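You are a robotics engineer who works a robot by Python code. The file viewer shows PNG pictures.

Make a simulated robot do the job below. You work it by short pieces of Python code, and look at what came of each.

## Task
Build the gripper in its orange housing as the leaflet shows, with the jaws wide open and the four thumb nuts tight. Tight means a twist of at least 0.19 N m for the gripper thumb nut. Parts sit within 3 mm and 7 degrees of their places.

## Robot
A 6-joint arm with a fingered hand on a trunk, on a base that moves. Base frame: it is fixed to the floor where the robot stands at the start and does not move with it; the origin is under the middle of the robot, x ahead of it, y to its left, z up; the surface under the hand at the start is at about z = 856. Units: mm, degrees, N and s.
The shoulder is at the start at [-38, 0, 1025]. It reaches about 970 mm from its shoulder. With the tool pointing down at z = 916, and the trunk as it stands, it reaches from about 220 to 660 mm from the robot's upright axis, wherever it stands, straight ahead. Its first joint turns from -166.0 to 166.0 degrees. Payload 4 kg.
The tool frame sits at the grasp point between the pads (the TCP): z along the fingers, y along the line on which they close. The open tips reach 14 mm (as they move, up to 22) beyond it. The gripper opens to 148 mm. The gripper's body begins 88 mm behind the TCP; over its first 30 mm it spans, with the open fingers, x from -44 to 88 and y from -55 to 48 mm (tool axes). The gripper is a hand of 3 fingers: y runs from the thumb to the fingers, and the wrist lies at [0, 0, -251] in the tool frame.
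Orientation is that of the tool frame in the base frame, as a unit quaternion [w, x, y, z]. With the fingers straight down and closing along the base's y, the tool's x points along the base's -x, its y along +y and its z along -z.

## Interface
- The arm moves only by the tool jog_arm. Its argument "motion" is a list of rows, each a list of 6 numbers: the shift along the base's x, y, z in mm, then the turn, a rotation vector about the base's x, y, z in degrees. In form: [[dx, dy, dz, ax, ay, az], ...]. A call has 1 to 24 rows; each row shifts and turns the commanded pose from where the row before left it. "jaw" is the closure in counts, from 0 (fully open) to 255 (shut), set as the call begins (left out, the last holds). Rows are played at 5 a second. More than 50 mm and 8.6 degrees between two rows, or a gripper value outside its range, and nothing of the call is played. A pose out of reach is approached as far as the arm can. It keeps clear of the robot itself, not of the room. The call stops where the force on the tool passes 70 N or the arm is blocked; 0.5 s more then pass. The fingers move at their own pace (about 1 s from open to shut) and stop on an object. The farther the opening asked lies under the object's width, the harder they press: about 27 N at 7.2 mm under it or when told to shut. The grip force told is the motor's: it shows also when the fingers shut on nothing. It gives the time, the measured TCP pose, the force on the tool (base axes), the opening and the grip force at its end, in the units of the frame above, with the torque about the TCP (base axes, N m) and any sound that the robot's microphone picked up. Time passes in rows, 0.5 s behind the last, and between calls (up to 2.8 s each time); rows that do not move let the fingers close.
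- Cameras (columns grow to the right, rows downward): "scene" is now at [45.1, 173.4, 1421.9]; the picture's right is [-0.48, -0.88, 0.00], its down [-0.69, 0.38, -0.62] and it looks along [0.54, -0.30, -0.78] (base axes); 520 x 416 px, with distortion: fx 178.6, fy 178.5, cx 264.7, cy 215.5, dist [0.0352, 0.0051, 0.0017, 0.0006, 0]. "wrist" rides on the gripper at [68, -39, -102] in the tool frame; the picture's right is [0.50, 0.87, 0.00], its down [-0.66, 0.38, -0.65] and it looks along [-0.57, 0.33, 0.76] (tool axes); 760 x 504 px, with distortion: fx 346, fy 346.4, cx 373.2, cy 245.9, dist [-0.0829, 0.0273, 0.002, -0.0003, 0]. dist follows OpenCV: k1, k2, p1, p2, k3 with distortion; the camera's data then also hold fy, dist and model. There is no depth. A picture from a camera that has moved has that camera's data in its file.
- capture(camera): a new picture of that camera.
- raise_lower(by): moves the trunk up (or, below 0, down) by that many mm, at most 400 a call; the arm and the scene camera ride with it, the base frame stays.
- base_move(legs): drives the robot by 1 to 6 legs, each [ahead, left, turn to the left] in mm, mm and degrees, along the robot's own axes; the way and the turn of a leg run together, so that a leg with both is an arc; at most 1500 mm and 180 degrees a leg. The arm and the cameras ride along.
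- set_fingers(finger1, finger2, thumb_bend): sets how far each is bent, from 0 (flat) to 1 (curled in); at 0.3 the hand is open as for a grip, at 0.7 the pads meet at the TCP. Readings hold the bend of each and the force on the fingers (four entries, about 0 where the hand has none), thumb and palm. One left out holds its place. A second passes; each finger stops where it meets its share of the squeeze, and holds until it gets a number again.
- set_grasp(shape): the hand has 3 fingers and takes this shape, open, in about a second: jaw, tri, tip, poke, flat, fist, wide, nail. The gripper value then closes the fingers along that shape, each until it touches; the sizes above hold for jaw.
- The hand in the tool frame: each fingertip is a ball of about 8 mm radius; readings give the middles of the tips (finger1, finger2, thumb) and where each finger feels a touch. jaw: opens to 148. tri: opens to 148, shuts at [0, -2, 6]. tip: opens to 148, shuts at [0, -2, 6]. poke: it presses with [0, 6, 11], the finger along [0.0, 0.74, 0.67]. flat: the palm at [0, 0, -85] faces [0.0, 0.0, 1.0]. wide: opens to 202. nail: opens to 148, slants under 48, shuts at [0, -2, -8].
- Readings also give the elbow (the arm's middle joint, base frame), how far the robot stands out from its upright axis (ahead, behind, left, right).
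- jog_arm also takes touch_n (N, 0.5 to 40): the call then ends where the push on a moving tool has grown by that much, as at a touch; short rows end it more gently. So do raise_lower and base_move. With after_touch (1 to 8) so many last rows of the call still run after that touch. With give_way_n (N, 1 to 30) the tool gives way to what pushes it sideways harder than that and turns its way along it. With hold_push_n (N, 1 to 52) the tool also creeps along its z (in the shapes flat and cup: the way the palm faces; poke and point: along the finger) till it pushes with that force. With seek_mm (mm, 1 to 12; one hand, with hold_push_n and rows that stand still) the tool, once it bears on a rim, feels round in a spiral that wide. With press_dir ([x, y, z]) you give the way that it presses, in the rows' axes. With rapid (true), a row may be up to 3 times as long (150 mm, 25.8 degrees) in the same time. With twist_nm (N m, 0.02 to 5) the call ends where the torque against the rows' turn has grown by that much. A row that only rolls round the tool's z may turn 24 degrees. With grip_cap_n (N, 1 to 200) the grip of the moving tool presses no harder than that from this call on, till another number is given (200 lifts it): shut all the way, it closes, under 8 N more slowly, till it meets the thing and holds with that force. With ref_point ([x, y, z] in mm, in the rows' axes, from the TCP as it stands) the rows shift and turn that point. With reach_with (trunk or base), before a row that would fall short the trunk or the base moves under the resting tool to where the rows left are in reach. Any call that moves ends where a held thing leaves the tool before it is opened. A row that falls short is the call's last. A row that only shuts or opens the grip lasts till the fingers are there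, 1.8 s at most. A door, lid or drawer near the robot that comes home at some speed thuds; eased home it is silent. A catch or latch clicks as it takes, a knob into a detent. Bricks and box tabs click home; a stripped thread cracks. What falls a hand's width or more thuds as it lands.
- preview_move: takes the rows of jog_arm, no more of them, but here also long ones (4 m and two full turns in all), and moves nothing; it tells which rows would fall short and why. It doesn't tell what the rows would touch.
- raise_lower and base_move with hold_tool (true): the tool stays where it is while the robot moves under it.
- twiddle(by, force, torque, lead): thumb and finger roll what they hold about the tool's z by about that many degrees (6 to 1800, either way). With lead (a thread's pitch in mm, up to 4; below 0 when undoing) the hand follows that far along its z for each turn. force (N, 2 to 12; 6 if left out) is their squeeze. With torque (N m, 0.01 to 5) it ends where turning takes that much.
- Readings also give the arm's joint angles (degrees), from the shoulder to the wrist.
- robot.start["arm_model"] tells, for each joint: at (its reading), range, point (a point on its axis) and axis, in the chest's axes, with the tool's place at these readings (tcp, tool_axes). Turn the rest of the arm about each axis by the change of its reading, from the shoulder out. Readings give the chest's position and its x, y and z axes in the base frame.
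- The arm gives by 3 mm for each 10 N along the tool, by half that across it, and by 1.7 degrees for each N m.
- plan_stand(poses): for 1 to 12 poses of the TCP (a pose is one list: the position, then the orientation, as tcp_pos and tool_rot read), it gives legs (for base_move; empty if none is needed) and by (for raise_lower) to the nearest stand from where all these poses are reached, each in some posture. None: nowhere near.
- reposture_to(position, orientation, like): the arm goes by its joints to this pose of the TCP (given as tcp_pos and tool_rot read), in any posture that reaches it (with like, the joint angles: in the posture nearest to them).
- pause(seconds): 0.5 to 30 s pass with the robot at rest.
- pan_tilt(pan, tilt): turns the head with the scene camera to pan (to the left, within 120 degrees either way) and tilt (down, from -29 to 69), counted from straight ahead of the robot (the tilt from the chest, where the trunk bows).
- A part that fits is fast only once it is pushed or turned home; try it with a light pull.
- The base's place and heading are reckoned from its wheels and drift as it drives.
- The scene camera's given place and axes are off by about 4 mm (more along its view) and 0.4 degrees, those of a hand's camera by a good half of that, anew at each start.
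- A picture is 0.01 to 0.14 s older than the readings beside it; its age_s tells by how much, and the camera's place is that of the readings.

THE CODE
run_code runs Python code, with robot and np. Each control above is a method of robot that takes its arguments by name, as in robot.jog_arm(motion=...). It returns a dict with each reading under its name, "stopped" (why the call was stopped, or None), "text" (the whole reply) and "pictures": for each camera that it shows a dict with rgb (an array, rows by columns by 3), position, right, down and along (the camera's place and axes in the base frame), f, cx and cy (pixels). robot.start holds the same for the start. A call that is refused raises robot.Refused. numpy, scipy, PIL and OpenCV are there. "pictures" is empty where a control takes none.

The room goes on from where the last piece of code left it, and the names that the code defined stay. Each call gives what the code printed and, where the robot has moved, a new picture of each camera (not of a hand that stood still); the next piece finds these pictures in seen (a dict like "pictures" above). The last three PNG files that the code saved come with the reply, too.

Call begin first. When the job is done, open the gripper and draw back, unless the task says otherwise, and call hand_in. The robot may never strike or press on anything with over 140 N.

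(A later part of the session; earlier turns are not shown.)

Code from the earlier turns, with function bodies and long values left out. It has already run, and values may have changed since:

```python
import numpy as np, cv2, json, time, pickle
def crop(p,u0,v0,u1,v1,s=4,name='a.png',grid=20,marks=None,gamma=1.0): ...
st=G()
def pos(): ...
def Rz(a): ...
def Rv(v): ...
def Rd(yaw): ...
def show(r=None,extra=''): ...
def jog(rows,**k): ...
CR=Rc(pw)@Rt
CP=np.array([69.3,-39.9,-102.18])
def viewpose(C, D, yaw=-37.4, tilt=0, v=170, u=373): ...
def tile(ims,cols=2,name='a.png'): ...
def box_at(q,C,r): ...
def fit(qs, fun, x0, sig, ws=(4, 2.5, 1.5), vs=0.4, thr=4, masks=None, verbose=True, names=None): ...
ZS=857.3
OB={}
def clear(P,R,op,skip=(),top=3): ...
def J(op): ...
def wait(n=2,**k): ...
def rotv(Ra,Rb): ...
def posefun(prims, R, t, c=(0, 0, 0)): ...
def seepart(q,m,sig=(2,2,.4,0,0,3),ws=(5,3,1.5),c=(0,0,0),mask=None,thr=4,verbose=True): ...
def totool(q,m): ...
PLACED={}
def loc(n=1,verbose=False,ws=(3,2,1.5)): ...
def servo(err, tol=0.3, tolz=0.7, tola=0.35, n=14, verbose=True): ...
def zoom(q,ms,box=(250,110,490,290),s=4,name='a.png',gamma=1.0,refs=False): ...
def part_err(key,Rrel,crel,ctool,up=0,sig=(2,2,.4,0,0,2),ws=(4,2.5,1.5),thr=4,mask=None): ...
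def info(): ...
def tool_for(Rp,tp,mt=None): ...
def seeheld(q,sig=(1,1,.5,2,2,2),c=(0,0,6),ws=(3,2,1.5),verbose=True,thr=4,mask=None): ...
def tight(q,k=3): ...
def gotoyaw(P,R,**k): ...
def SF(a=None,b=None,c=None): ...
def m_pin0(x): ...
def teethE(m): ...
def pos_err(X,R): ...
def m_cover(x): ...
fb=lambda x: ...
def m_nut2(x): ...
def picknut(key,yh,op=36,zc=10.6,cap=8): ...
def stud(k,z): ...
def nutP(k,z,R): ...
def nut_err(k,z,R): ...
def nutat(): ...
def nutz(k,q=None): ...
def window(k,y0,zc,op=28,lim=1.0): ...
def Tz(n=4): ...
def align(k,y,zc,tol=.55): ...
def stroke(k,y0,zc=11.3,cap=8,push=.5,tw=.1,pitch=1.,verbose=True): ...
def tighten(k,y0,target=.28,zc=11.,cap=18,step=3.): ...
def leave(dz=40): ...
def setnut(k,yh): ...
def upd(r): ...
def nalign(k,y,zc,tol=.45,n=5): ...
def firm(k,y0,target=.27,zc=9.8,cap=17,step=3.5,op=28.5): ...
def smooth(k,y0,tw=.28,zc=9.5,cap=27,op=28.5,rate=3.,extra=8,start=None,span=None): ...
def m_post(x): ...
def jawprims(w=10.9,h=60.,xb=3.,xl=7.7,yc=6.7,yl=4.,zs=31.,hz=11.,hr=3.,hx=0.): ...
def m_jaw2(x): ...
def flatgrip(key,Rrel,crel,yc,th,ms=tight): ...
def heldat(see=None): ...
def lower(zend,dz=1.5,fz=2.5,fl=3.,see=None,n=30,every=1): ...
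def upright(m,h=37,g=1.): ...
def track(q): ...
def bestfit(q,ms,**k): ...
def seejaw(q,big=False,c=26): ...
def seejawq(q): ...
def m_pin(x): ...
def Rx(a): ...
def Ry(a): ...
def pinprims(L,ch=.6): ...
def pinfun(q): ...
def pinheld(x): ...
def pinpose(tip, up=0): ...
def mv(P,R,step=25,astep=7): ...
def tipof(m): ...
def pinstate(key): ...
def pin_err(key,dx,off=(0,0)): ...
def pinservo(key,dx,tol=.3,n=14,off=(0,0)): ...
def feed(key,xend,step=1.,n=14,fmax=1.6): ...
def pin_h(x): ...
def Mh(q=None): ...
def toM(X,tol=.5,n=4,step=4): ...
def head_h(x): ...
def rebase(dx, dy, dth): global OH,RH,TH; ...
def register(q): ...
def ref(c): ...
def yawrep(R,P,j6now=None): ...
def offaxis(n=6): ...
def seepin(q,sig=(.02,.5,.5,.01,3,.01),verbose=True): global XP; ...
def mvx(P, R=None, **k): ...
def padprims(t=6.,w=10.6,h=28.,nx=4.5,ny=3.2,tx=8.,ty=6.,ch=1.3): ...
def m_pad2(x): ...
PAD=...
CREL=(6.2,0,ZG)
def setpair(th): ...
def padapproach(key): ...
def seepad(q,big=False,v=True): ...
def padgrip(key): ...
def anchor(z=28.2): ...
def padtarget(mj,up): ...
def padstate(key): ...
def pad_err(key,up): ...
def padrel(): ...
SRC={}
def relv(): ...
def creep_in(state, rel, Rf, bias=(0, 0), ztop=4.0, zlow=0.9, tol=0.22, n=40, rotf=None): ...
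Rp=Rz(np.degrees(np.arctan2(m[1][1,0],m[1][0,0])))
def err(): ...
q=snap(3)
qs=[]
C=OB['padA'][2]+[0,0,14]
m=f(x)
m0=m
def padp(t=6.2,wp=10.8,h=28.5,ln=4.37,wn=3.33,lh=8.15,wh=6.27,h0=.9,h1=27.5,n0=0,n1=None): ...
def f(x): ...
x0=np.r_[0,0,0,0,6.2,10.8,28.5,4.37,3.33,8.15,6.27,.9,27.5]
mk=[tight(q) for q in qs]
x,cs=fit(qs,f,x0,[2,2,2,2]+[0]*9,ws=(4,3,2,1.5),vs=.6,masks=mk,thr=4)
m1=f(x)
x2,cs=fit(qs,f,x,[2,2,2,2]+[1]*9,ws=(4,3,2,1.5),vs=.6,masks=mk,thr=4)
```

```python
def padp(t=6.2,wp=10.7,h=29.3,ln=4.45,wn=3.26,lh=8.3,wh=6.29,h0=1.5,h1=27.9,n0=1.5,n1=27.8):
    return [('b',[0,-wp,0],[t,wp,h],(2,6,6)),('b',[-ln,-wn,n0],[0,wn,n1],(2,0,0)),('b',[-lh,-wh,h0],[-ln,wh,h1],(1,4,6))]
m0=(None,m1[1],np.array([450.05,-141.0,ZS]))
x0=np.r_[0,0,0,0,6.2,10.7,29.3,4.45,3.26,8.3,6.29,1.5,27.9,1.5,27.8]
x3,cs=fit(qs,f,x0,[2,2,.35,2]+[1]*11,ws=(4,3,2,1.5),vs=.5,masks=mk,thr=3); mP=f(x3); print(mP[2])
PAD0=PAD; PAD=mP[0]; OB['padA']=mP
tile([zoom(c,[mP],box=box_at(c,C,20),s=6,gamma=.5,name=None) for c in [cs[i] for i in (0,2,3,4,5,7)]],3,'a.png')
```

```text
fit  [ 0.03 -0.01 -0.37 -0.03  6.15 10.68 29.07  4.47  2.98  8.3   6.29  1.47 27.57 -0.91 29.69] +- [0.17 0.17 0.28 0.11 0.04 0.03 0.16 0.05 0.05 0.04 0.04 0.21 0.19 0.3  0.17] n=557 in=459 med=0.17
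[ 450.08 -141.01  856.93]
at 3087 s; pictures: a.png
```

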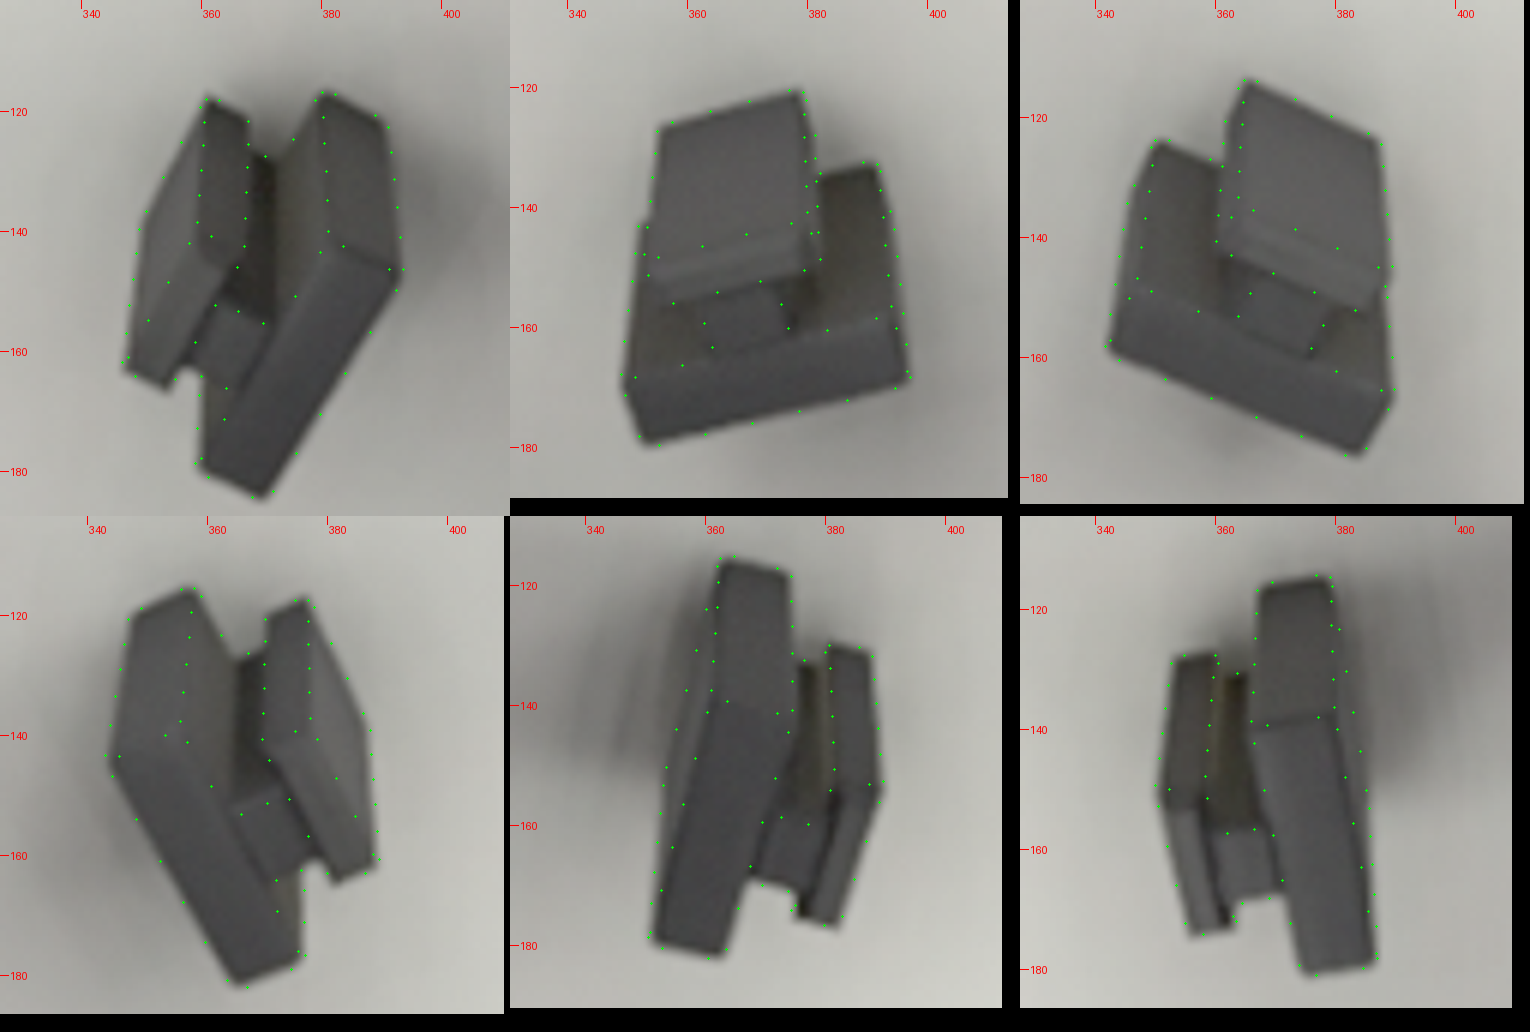

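```python
PAD=padp(6.15,10.68,29.1,4.47,3.4,8.3,6.29,1.5,27.6,0,29.1)
OB['padA']=(PAD,mP[1],mP[2]); ZP=mP[2][2]
padapproach('padA')
SF(.703,.703,.585); wait(1); info(); yf=np.mean(np.array(st.r['fingertips'])[:2,1])-8
OB['padA']=(PAD,st.m[1],np.r_[st.m[2][:2],ZP])
er=part_err('padA',Rd(-90),CREL,(0,yf-.6,6),sig=(1,1,.02,0,0,2),mask=tight)
servo(er,tol=.45,tolz=.7,tola=.6,n=8)
D=[]
for i in range(8):
    jog([RH@[.25*(-1)**i,0,0]]); er(); a=totool(st.q,st.m)[2]
    mf=seepart(st.q,st.m,sig=(3,3,3,0,0,2),ws=(2,1.5),mask=tight(st.q),verbose=False); b=totool(st.q,mf)[2]
    D.append(np.r_[a,b]); print(a,b)
D=np.array(D); print(D.mean(0),D.std(0),yf)
```

```text
[ 449.02 -152.86  884.43] (-185.12283436213895, np.float64(77.27698781452261)) [('sheet', 13.1), ('bar2', 44.8), ('fit1', 76.3), ('bar1', 76.4)]
   tips [[8.7, 4.5, 6.2], [-8.8, 4.9, 6.5], [-1.0, -32.3, 6.5]] touch None op 23.4 gf 0.0 ff [0.1, 0.1, 0.0, 0.1, 0.1, 0.0] F [0.22, -0.12, 0.17]
  fit  [-0.01  0.13 -0.17  0.    0.    0.24] +- [0.14 0.05 0.26 0.   0.   0.3 ] n=55 in=49 med=0.16
[-0.01  0.13 -0.17]
  servo [0.91, 0.95, 0.29] left [-0.14 -0.26 -0.4   0.27 -0.31  0.18]
   tips [[8.7, 4.5, 6.2], [-8.8, 4.9, 6.5], [-1.0, -32.3, 6.5]] touch None op 23.4 gf 0.0 ff [0.0, 0.1, 0.0, 0.0, 0.0, 0.0] F [-0.3, 0.2, -0.6]
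[ -0.01 -11.77  27.84]
   tips [[8.1, 4.3, 5.8], [-6.8, 4.6, 6.8], [-0.4, -29.9, 6.4]] touch None op 19.9 gf 0.0 ff [0.0, 0.0, 0.0, 0.1, 0.1, 0.0] F [0.13, 0.26, -0.04]
  servo [1.17, 0.33] left [-0.31  0.09  0.48 -0.1  -0.05  0.11]
[ -0.3  -10.36  27.03] [ -0.01 -10.47  26.42]
[ -0.31 -10.38  27.03] [ -0.07 -10.47  26.52]
[-1.05 -9.76 27.38] [ -0.4  -10.14  26.25]
[-1.06 -9.88 27.38] [ -0.35 -10.19  26.13]
[-1.19 -9.7  27.38] [-0.92 -9.83 26.95]
[ -0.14 -10.45  27.55] [ -0.09 -10.47  27.45]
[ -0.1  -10.47  27.55] [ -0.08 -10.48  27.52]
[ -0.11 -10.46  27.55] [ -0.07 -10.47  27.5 ]
[ -0.53 -10.18  27.35  -0.25 -10.31  26.84] [0.45 0.32 0.2  0.29 0.23 0.55] -3.5500000000000007
at 3103 s; pictures: scene, wrist, b.png, a.png
```

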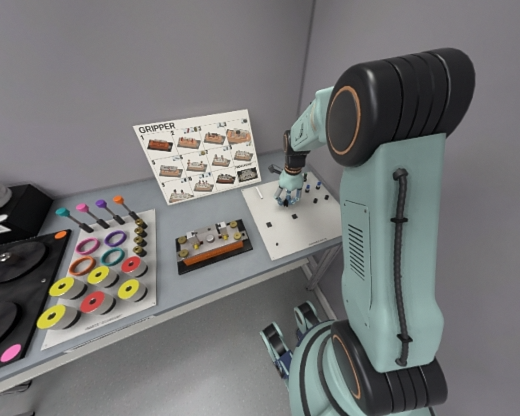

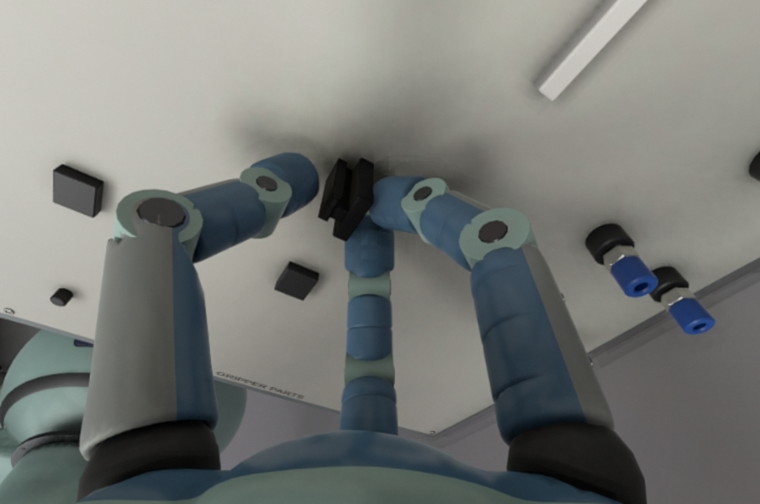

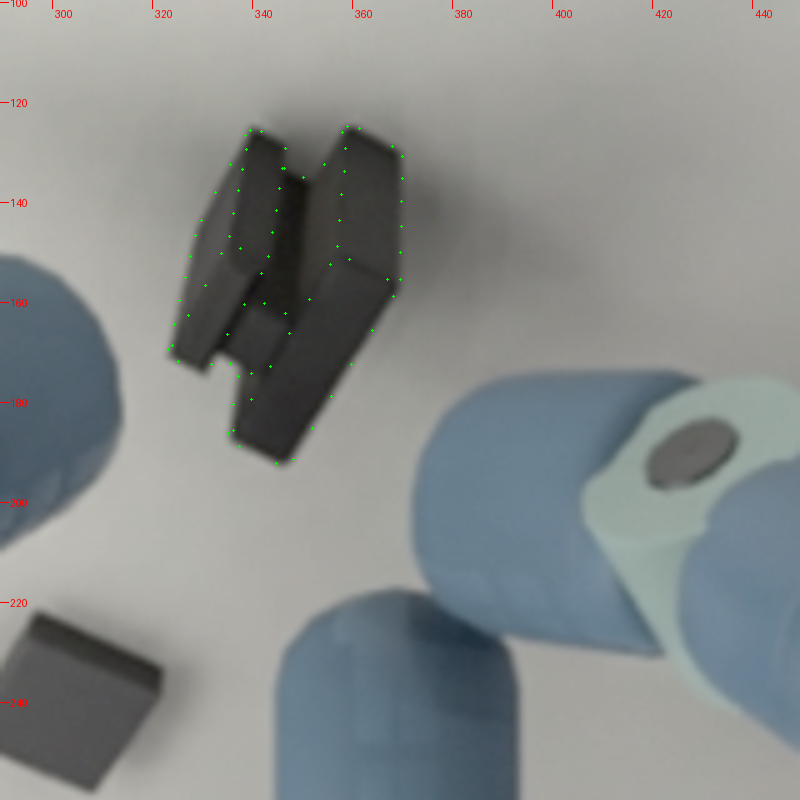

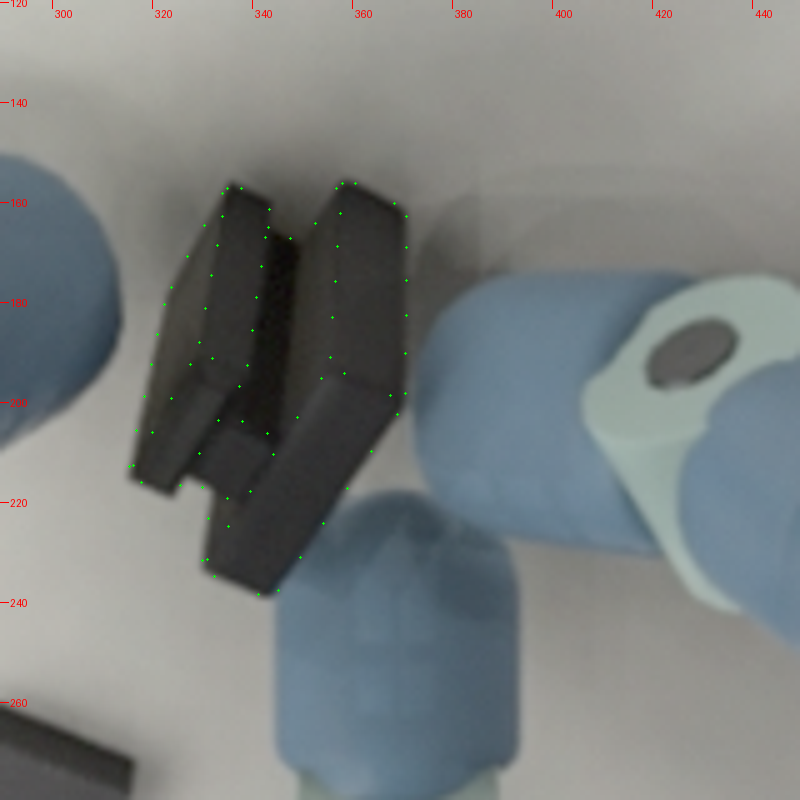

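```python
m=st.m
SF(c=.603); info(); SF(.705,.705,.626); wait(2); info()
q=snap(2); st.held=totool(q,m); st.az=27.2; anchor(st.az)
m=seeheld(q,sig=(2,2,.1,5,5,5),c=(0,0,10),ws=(6,4,2,1.5),mask=tight(q),thr=3); print(st.held[2],st.held[1][:,2]); zoom(q,[m],box=(290,120,450,280),s=5,gamma=.6,name='b.png')
assert st.r['finger forces'][4]>1.5
OB.pop('padA'); r=jog([[0,0,2]]*3); wait(2); info()
mvx(pos()+[0,0,25],None,step=6); wait(1)
q=snap(3); m=seeheld(q,sig=(2,2,.1,5,5,5),c=(0,0,10),ws=(4,2,1.5),mask=tight(q),thr=3); print(st.held[2],st.held[1][:,2]); h0=st.held
seeheld(q,sig=(3,3,3,5,5,5),c=(0,0,10),ws=(2,1.5),mask=tight(q),thr=3); print('free',st.held[2],st.held[1][:,2]); st.held=h0
zoom(q,[m],box=(290,120,450,280),s=5,gamma=.6); info()
```

```text
tips [[8.1, 4.3, 5.8], [-6.8, 4.6, 6.8], [-0.7, -25.4, 6.1]] touch None op 16.5 gf 0.1 ff [0.0, 0.1, 0.0, 0.0, 0.1, 0.1] F [-0.15, -0.19, 0.08]
   tips [[6.9, 2.0, 6.8], [-6.9, 2.1, 6.5], [-0.4, -24.4, 6.2]] touch [[5.7, -2.5, 6.1], [-5.8, -3.3, 5.7], [0.7, -18.4, 6.4]] op 13.1 gf 3.6 ff [2.4, 2.3, 0.1, 0.0, 3.1, 0.0] F [0.18, -0.36, 0.5]
  fit  [-0.02  0.26  0.   -1.12  0.32 -0.47] +- [0.09 0.06 0.1  0.28 0.4  0.42] n=36 in=28 med=0.22
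[  0.04 -10.7   27.2 ] [ 0.   -0.02 -1.  ]
   tips [[6.9, 2.0, 6.8], [-6.9, 2.1, 6.5], [-0.7, -26.0, 7.0]] touch [[5.4, -2.9, 5.9], [-4.5, -3.0, 6.1], [0.0, -19.1, 5.9]] op 13.1 gf 3.5 ff [2.3, 2.2, 0.1, 0.0, 3.3, 0.2] F [-0.07, 0.44, -0.4]
  fit  [ 0.02  0.22 -0.    0.41  0.65 -0.23] +- [0.1  0.06 0.1  0.24 0.45 0.4 ] n=35 in=27 med=0.24
[ -0.08 -10.99  27.2 ] [ 0.02 -0.02 -1.  ]
  fit  [ 0.01  0.01  0.01  0.03 -0.01 -0.05] +- [0.52 0.15 0.92 0.25 0.76 0.4 ] n=35 in=27 med=0.24
free [ -0.06 -11.    27.18] [ 0.02 -0.02 -1.  ]
   tips [[6.9, 2.0, 6.8], [-6.9, 2.1, 6.5], [-0.7, -26.0, 7.0]] touch [[4.9, -3.2, 6.3], [-5.7, -3.1, 5.6], [-0.2, -19.6, 5.6]] op 13.1 gf 3.6 ff [2.3, 2.2, 0.0, 0.0, 3.2, 0.0] F [-0.68, 0.32, -0.28]
at 3109 s; pictures: scene, wrist, b.png, a.png
```

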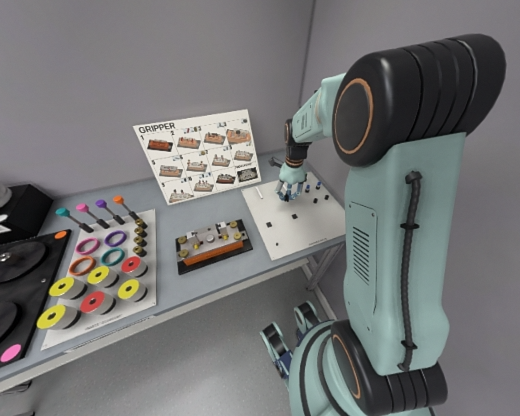

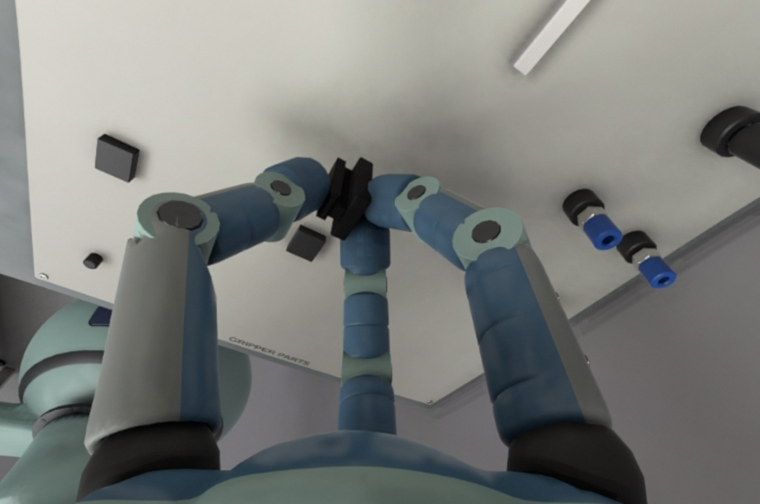

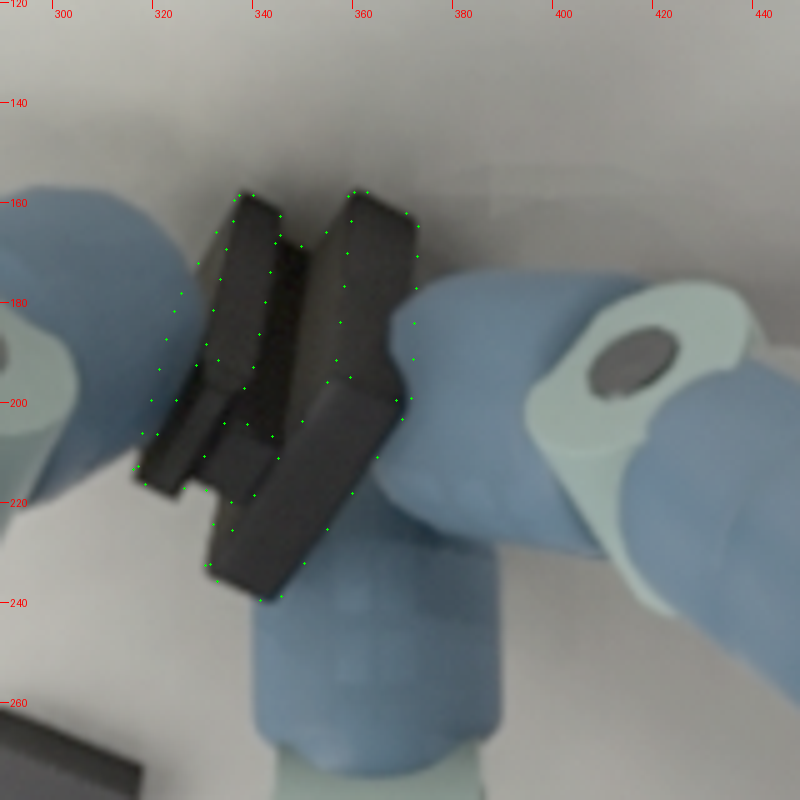

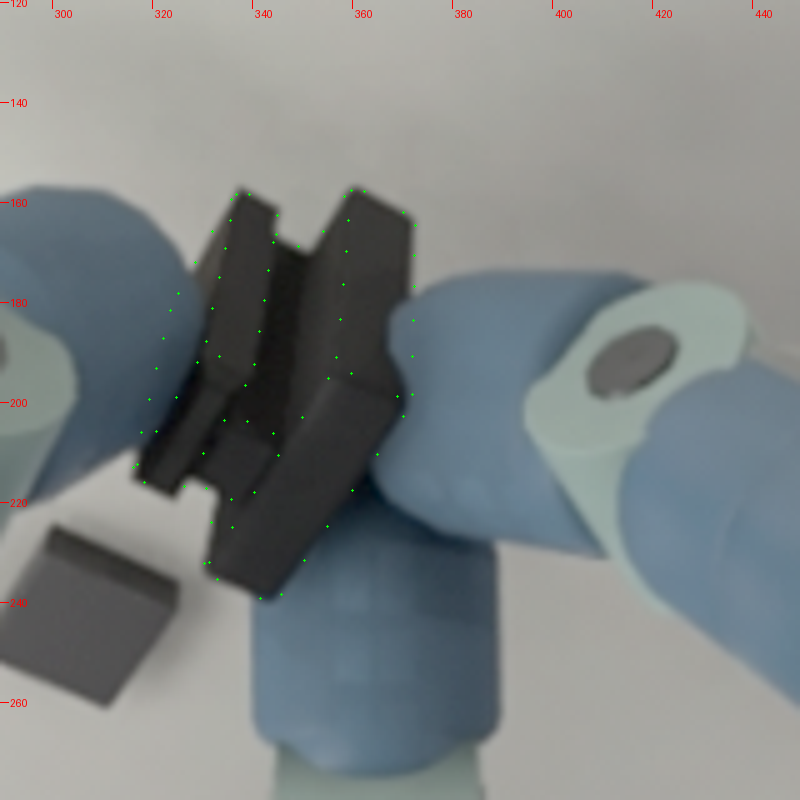

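```python
mvx([pos()[0],pos()[1],1025],None,step=15)
Rp,tp=padtarget(PLACED['jawL'],14); P,R=tool_for(Rp,tp)
mvx([P[0],P[1],1026],R,step=22,astep=5); mvx(P,R,step=6); wait(1); info()
m,mj=padstate('jawL'); print(padrel(), mj[2]-PLACED['jawL'][2], st.held[2])
servo(pad_err('jawL',7),tol=.5,tolz=1,tola=.5,n=8); print(padrel())
ok=creep_in(lambda:padstate('jawL'),relv,PLACED['jawL'][1],bias=(.1,0),ztop=4.5,zlow=1.6); print(ok,padrel(),st.held[2]); info()
zoom(st.q,[st.m,st.mj],box=(305,130,385,210),s=10,gamma=.5)
```

```text
tips [[6.9, 2.0, 6.8], [-6.9, 2.1, 6.5], [-0.7, -26.0, 7.0]] touch [[5.3, -3.4, 5.5], [-4.9, -3.9, 6.1], [-0.3, -18.6, 6.1]] op 13.1 gf 4.3 ff [2.3, 2.3, 0.1, 0.1, 3.2, 0.0] F [-0.08, 0.31, -0.35]
rel [-0.54  0.29 15.57] rot [ 0.42 -0.08  0.08] [-0.03  0.12 -0.01] [  0.03 -10.97  27.21]
  servo [0.62, 0.76, 0.68, 0.26, 0.32, 0.84, 0.54, 0.82] left [ 0.8  -0.18  0.32 -0.09  0.29  1.11]
rel [-0.17 -0.45  6.71] rot [ 0.27  0.12 -1.11]
  lined up after 18 [-0.04 -0.19  0.92]
True rel [ 0.06 -0.19  0.92] rot [-0.02  0.01 -0.95] [ -0.  -11.1  27.2]
   tips [[6.9, 2.0, 6.8], [-6.9, 2.1, 6.5], [-0.7, -26.0, 7.0]] touch [[4.7, -3.6, 6.1], [-4.8, -3.5, 6.0], [-0.2, -18.9, 5.5]] op 13.1 gf 3.5 ff [2.2, 2.2, 0.0, 0.0, 3.2, 0.1] F [0.4, -0.2, 0.2]
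at 3128 s; pictures: scene, wrist, a.png
```

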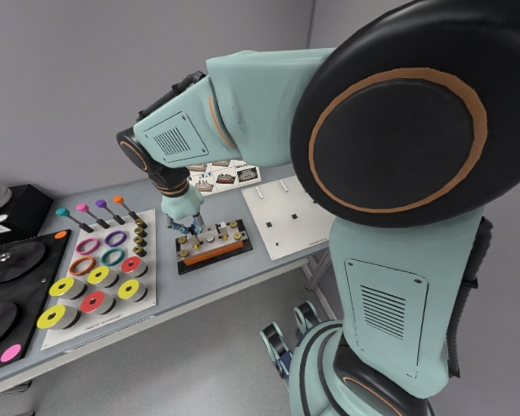

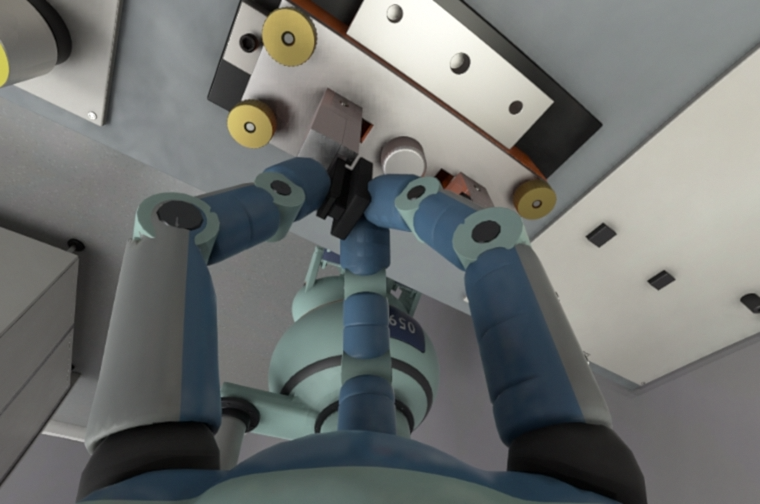

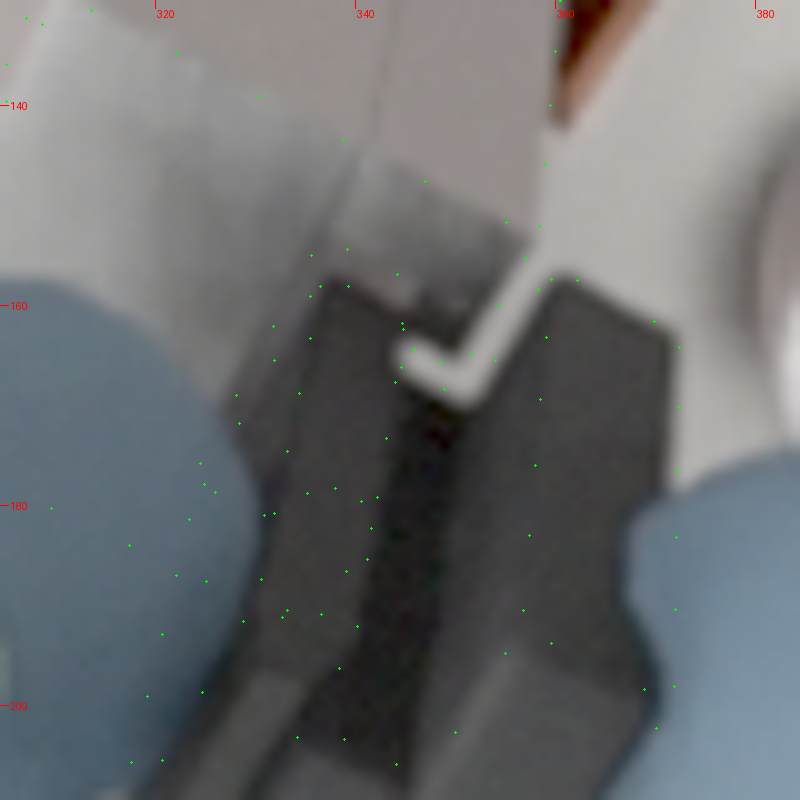

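```python
h0=st.held
r=jog([[0,0,-1.4]]*3+[[0,0,-2.3]]*3,touch_n=3); show(); info()
m,mj=padstate('jawL'); print(padrel(),st.held[2]-h0[2],rotv(st.held[1],h0[1]))
zoom(st.q,[st.m,st.mj],box=(290,100,450,260),s=5,gamma=.6)
```

```text
NEW stopped in row 6 the force on the tool changed by as much as was asked; the commanded pose now lies on the row's line, as far along as the tool got t 3129.3
 t=3129 P [404.0, 210.9, 991.1] yaw 175.5 z [0.017, 0.013, -1.0] F [0.0, 0.4, -0.2] T [0.0, 0.02, -0.01] op 13.0 gf 1.2 ff [0.7, 0.6, 0.0, 0.0, 0.8, 0.0] STOP:stopped in row 6: the force on the tool changed by as much as was asked; the commanded pose now lies on the row's line, as far along as the tool got 
   tips [[7.3, 0.9, 6.0], [-7.7, 1.6, 5.8], [-0.7, -26.0, 7.0]] touch [[5.0, -3.3, 5.5], [-4.4, -2.6, 6.8], [0.5, -19.9, 6.6]] op 13.0 gf 1.2 ff [0.7, 0.6, 0.0, 0.0, 0.8, 0.0] F [0.0, 0.4, -0.2]
rel [ 0.19 -0.6  -6.44] rot [ 2.84 -2.1   0.11] [ 0.02  0.17 -0.02] [-2.19  2.75  0.42]
at 3129 s; pictures: scene, wrist, a.png
```

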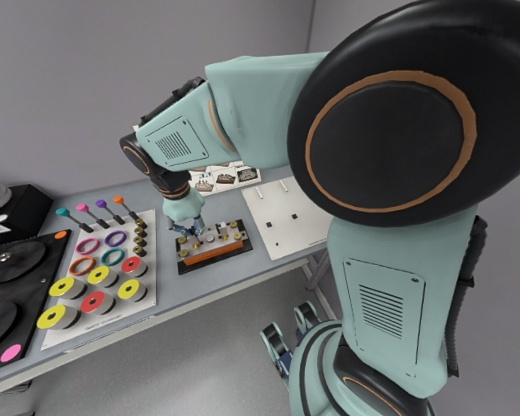

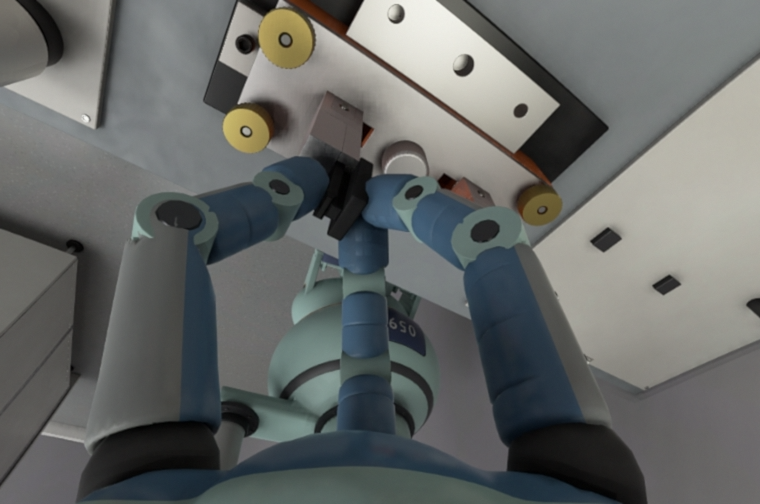

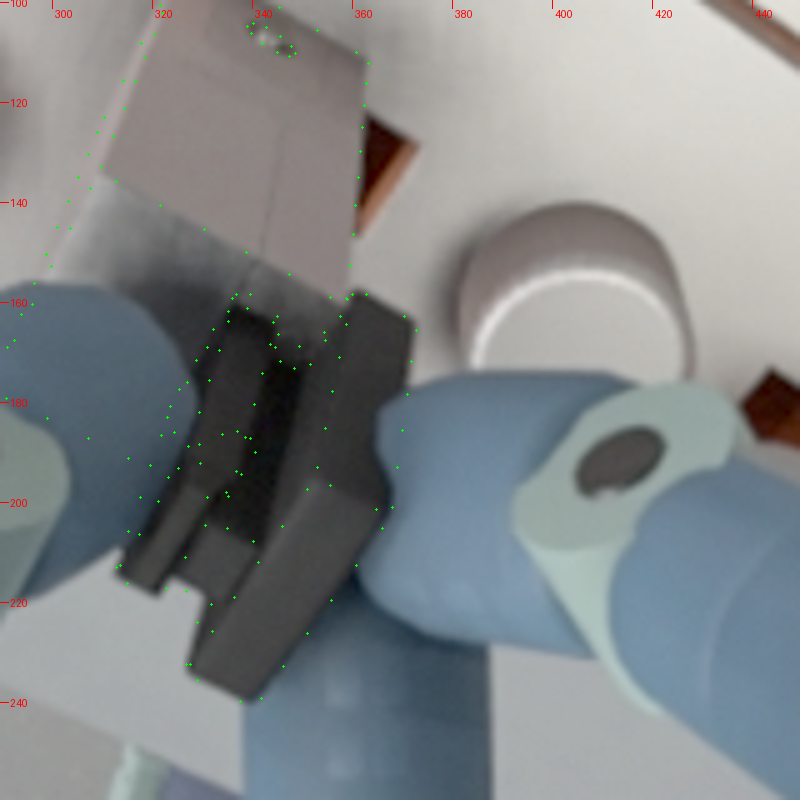

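```python
ims=[crop(st.q,300,130,400,250,s=5,name=None,gamma=.5)]
for i in range(2):
    r=jog([[0,0,-2]],touch_n=3); show(); m,mj=padstate('jawL'); print(padrel(),st.held[2]-h0[2],rotv(st.held[1],h0[1]))
    ims.append(crop(st.q,300,130,400,250,s=5,name=None,gamma=.5))
info(); tile(ims,3,'a.png')
```

```text
t=3130 P [404.4, 210.7, 990.1] yaw 175.5 z [0.017, 0.013, -1.0] F [-0.1, 0.3, -0.5] T [-0.03, 0.0, -0.04] op 13.1 gf 0.8 ff [0.6, 0.6, 0.0, 0.0, 1.0, 0.0]  
rel [-0.04 -0.35 -7.34] rot [ 2.19 -3.18 -0.03] [-0.03  0.4  -0.  ] [-3.16  2.26  0.49]
 t=3130 P [404.0, 211.6, 988.6] yaw 175.5 z [0.017, 0.013, -1.0] F [-0.3, 1.3, 0.9] T [0.03, -0.02, 0.0] op 13.1 gf 0.9 ff [0.5, 0.6, 0.0, 0.0, 1.0, 0.0]  
rel [-0.2  -0.42 -9.33] rot [ 0.9  -3.29 -0.8 ] [-0.04  0.46  0.02] [-3.18  0.78  0.93]
   tips [[8.4, 3.0, 6.4], [-6.5, 2.6, 6.0], [0.1, -24.3, 6.6]] touch [[5.7, -1.6, 5.7], [-4.3, -1.9, 6.3], [0.0, -18.0, 5.7]] op 13.1 gf 0.9 ff [0.5, 0.6, 0.0, 0.0, 1.0, 0.0] F [-0.3, 1.3, 0.9]
at 3130 s; pictures: scene, wrist, a.png
```

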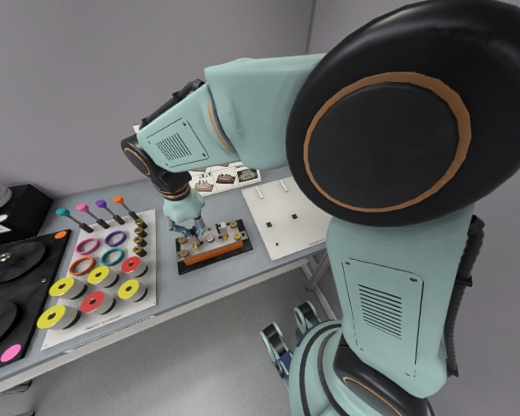

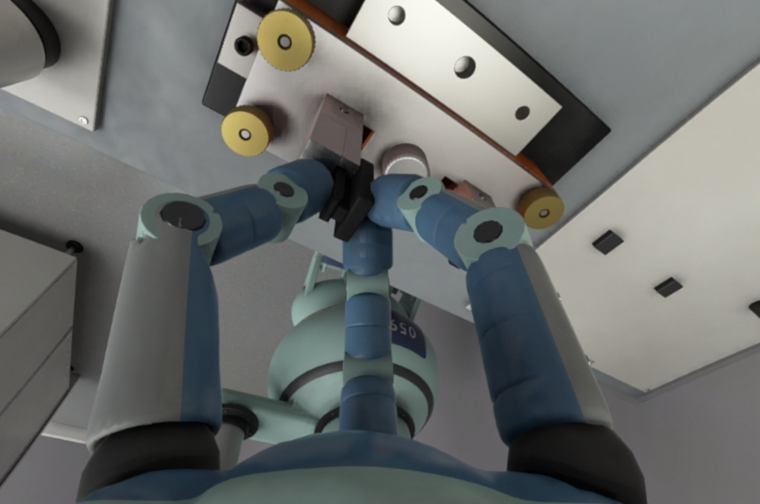

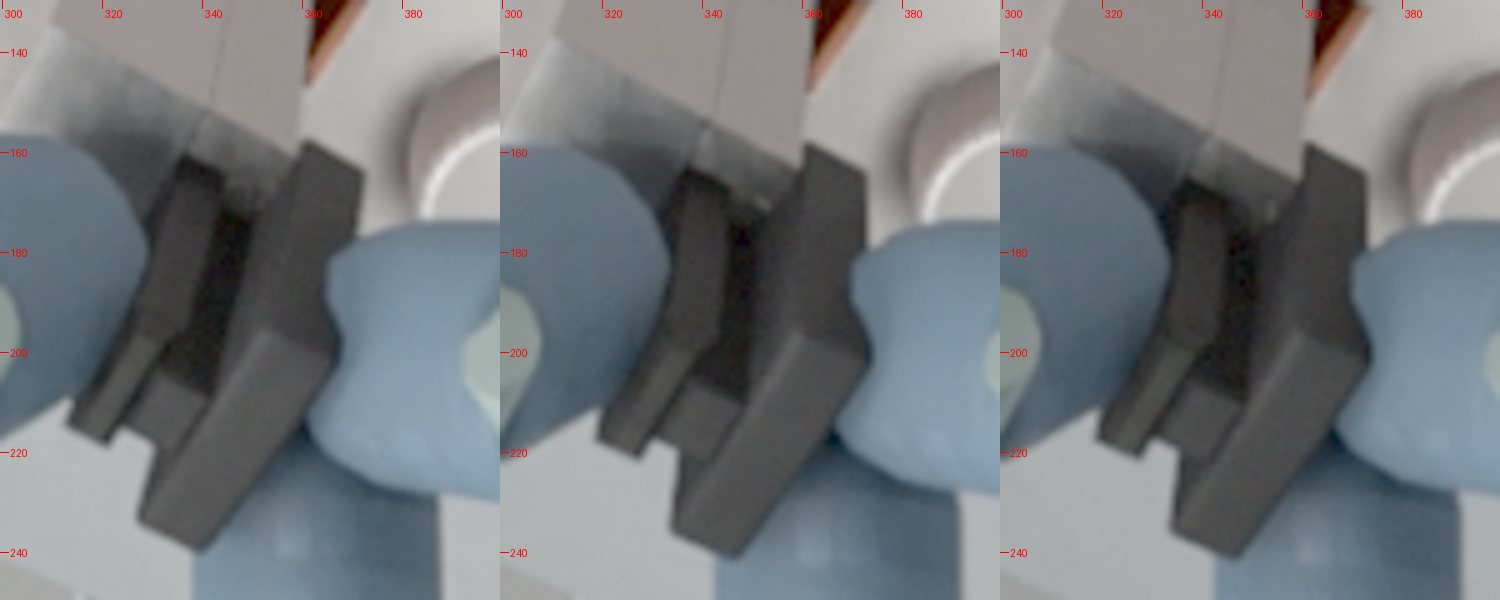

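```python
SF(.68,.68,.57); wait(2); info(); st.held=None
mj=PLACED['jawL']; Rp,tp=padtarget(mj,-29.5)
q=loc()
mj2=seepart(q,mj,sig=(.5,.5,.1,.3,.3,1),c=(0,0,60),mask=tight(q),ws=(4,2,1.5),thr=3)
m=seepart(q,(PAD,Rp,tp),sig=(.3,.3,2,.5,.5,1),c=(0,0,30),mask=tight(q),ws=(4,2,1.5),thr=4)
print(mj2[1].T@(m[2]-mj2[2]))
zoom(q,[m,mj2],box=(290,100,450,260),s=5,gamma=.6)
```

```text
tips [[10.9, 5.7, 5.3], [-10.5, 5.5, 5.4], [-0.2, -34.8, 5.9]] touch None op 25.5 gf 0.0 ff [0.0, 0.1, 0.1, 0.1, 0.0, 0.1] F [-0.22, -0.01, 0.12]
  fit  [-0.04 -0.08 -0.    0.16 -0.05 -0.85] +- [0.07 0.05 0.1  0.1  0.1  0.26] n=67 in=61 med=0.14
  fit  [-0.12  0.15  1.04  0.44 -0.17  0.35] +- [0.23 0.09 0.43 0.3  0.32 0.35] n=43 in=31 med=0.33
[11.21  0.12 31.57]
at 3132 s; pictures: scene, wrist, a.png
```

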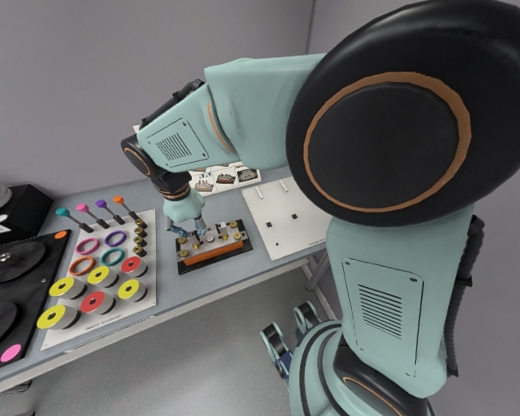

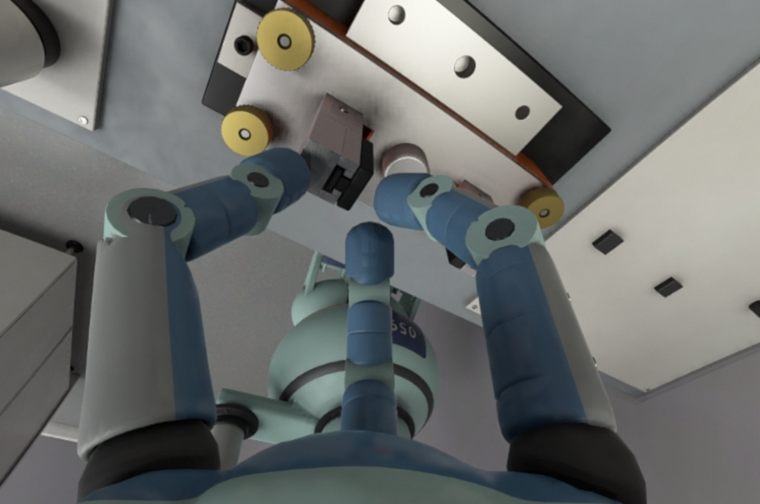

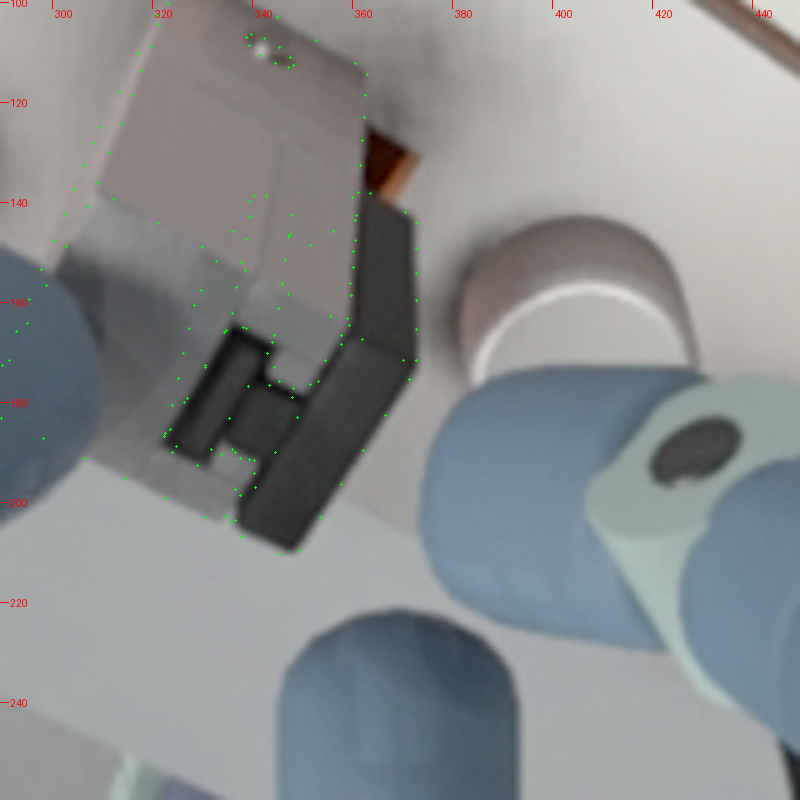

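```python
PLACED['padL']=m; OB['padL']=m; PLACED['jawL']=mj2; OB['jawL']=mj2
leave(35); wait(4,jaw=J(70),grip_cap_n=8)
for k in ('sens','fit1','fit2'): print(k,OB[k],b2h(OB[k][2]))
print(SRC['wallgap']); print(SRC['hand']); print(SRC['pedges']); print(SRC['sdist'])
mv([480,-240,1020],None,step=30)
C=np.array([490,-298,ZS+20]); QS=[]
for yaw,D,tilt in [(-187,185,0),(-150,185,0),(-120,190,0),(-120,190,25),(-90,190,15),(-60,190,0),(-30,190,0),(-220,190,0)]:
    P,R=viewpose(C,D,yaw,tilt,140,373); c=clear(P,R,70); print(yaw,P,c)
```

```text
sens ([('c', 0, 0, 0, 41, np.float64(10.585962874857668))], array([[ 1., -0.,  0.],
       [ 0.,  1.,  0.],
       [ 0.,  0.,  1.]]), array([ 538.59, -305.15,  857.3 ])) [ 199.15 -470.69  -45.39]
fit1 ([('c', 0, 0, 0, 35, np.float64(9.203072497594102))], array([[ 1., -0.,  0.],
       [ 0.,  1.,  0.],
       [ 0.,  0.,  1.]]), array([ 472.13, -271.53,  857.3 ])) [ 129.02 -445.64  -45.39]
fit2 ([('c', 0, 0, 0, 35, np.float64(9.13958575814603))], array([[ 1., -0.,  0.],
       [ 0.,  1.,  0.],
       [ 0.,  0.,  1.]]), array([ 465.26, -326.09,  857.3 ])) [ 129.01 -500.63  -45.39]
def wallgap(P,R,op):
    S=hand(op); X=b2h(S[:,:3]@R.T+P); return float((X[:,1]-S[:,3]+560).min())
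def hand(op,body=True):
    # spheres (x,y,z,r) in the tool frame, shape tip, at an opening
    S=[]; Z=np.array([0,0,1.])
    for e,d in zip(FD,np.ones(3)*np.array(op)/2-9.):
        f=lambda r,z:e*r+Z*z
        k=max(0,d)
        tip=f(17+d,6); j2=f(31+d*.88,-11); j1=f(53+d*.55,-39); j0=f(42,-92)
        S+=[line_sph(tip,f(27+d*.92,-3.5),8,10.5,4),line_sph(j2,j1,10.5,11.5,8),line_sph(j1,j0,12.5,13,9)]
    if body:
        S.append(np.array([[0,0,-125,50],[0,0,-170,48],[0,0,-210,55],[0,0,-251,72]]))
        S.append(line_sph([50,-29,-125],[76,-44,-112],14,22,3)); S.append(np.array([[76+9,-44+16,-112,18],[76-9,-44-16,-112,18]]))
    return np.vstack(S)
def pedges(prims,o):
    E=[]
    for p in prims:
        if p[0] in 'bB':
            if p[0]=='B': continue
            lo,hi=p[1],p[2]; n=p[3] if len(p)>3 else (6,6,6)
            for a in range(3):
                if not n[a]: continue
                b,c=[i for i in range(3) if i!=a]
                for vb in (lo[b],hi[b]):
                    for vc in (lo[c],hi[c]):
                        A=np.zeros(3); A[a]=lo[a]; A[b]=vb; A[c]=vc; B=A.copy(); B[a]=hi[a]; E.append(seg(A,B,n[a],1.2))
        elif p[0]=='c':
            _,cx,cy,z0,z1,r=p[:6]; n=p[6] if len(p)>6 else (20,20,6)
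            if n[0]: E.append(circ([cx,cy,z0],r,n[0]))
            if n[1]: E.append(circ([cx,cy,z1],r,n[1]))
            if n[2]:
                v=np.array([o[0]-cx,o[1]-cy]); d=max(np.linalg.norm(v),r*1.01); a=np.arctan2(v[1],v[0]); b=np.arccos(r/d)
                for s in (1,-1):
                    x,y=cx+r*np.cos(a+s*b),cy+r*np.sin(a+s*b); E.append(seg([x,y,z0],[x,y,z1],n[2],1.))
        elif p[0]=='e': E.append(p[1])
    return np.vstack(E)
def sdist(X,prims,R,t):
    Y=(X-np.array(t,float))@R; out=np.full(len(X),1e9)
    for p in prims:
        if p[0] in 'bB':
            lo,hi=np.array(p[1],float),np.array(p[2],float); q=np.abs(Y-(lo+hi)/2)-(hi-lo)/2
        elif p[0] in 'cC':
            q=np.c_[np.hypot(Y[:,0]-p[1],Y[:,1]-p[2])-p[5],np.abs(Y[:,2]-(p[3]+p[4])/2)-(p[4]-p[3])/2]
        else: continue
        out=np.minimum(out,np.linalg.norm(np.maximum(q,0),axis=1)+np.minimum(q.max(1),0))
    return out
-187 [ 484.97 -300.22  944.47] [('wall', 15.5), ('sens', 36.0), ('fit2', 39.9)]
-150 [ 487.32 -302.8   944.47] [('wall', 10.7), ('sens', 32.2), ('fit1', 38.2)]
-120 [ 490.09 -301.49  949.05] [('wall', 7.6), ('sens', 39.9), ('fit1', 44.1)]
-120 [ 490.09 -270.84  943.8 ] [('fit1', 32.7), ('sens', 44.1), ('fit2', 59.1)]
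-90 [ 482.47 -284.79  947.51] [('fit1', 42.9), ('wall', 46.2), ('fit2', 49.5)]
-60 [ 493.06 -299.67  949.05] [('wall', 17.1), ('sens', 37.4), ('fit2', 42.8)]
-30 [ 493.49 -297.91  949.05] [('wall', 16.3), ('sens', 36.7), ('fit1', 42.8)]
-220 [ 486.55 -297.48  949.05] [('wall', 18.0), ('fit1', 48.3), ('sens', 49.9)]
at 3138 s; pictures: scene, wrist
```

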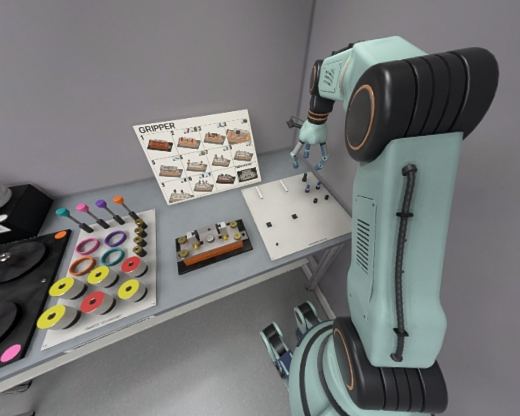

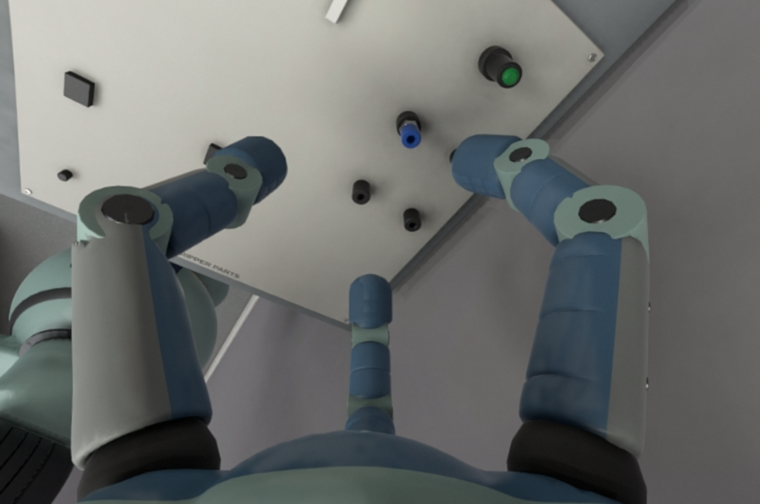

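```python
def vp2(C,D,yaw,lean,v=140,u=373):
    R=Rv(RH[:,0]*-lean)@Rd(yaw); d=R@(CR.T@np.array([(u-373)/346,(v-246)/346,1])); d/=np.linalg.norm(d)
    return np.array(C,float)-d*D-R@CP,R
QS=[]
for C,yaw,D,lean,v in [((505,-298),-187,190,8,120),((505,-298),-225,190,8,120),((490,-298),-150,190,10,120),((490,-298),-120,200,30,100),((490,-298),-90,190,10,120),((490,-298),-45,190,8,120),((490,-298),-10,190,8,120),((490,-298),30,190,8,120)]:
    P,R=vp2([*C,ZS+20],D,yaw,lean,v); c=clear(P,R,70); print(yaw,P,c)
    if c[0][1]<15: continue
    if pos()[2]<960: mv([pos()[0],pos()[1],965],None)
    mv(pos()+RH[:,1]*25,None)
    r=gotoyaw(np.r_[P[:2],max(P[2],965)]+RH[:,1]*25,R); assert not r['stopped']
    mv(P,R); wait(1); QS.append(snap(3))
ims=[]
for k in ('sens','fit1','fit2'):
    for q in QS:
        b=box_at(q,OB[k][2]+[0,0,20],24); ims.append(crop(q,*b,s=220/(b[2]-b[0]),name=None,gamma=.6,grid=0))
tile(ims,len(QS),'a.png')
```

```text
-187 [ 494.73 -292.53  952.94] [('sens', 44.1), ('fit1', 46.9), ('fit2', 50.6)]
-225 [ 494.1  -284.41  951.82] [('wall', 35.5), ('fit1', 45.8), ('sens', 51.6)]
-150 [ 485.42 -295.79  953.66] [('wall', 25.1), ('sens', 40.6), ('fit1', 41.8)]
-120 [ 495.9  -270.35  962.82] [('fit1', 50.5), ('sens', 53.0), ('wall', 66.0)]
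-90 [ 498.04 -295.73  953.38] [('wall', 35.1), ('sens', 49.1), ('fit1', 52.0)]
-45 [ 503.53 -290.75  952.28] [('wall', 39.5), ('sens', 40.9), ('fit1', 44.4)]
-10 [ 503.14 -283.24  951.24] [('wall', 33.0), ('fit1', 42.1), ('sens', 43.0)]
30 [ 497.53 -276.72  950.43] [('wall', 22.5), ('sens', 44.2), ('fit1', 45.8)]
at 3168 s; pictures: scene, wrist, a.png
```

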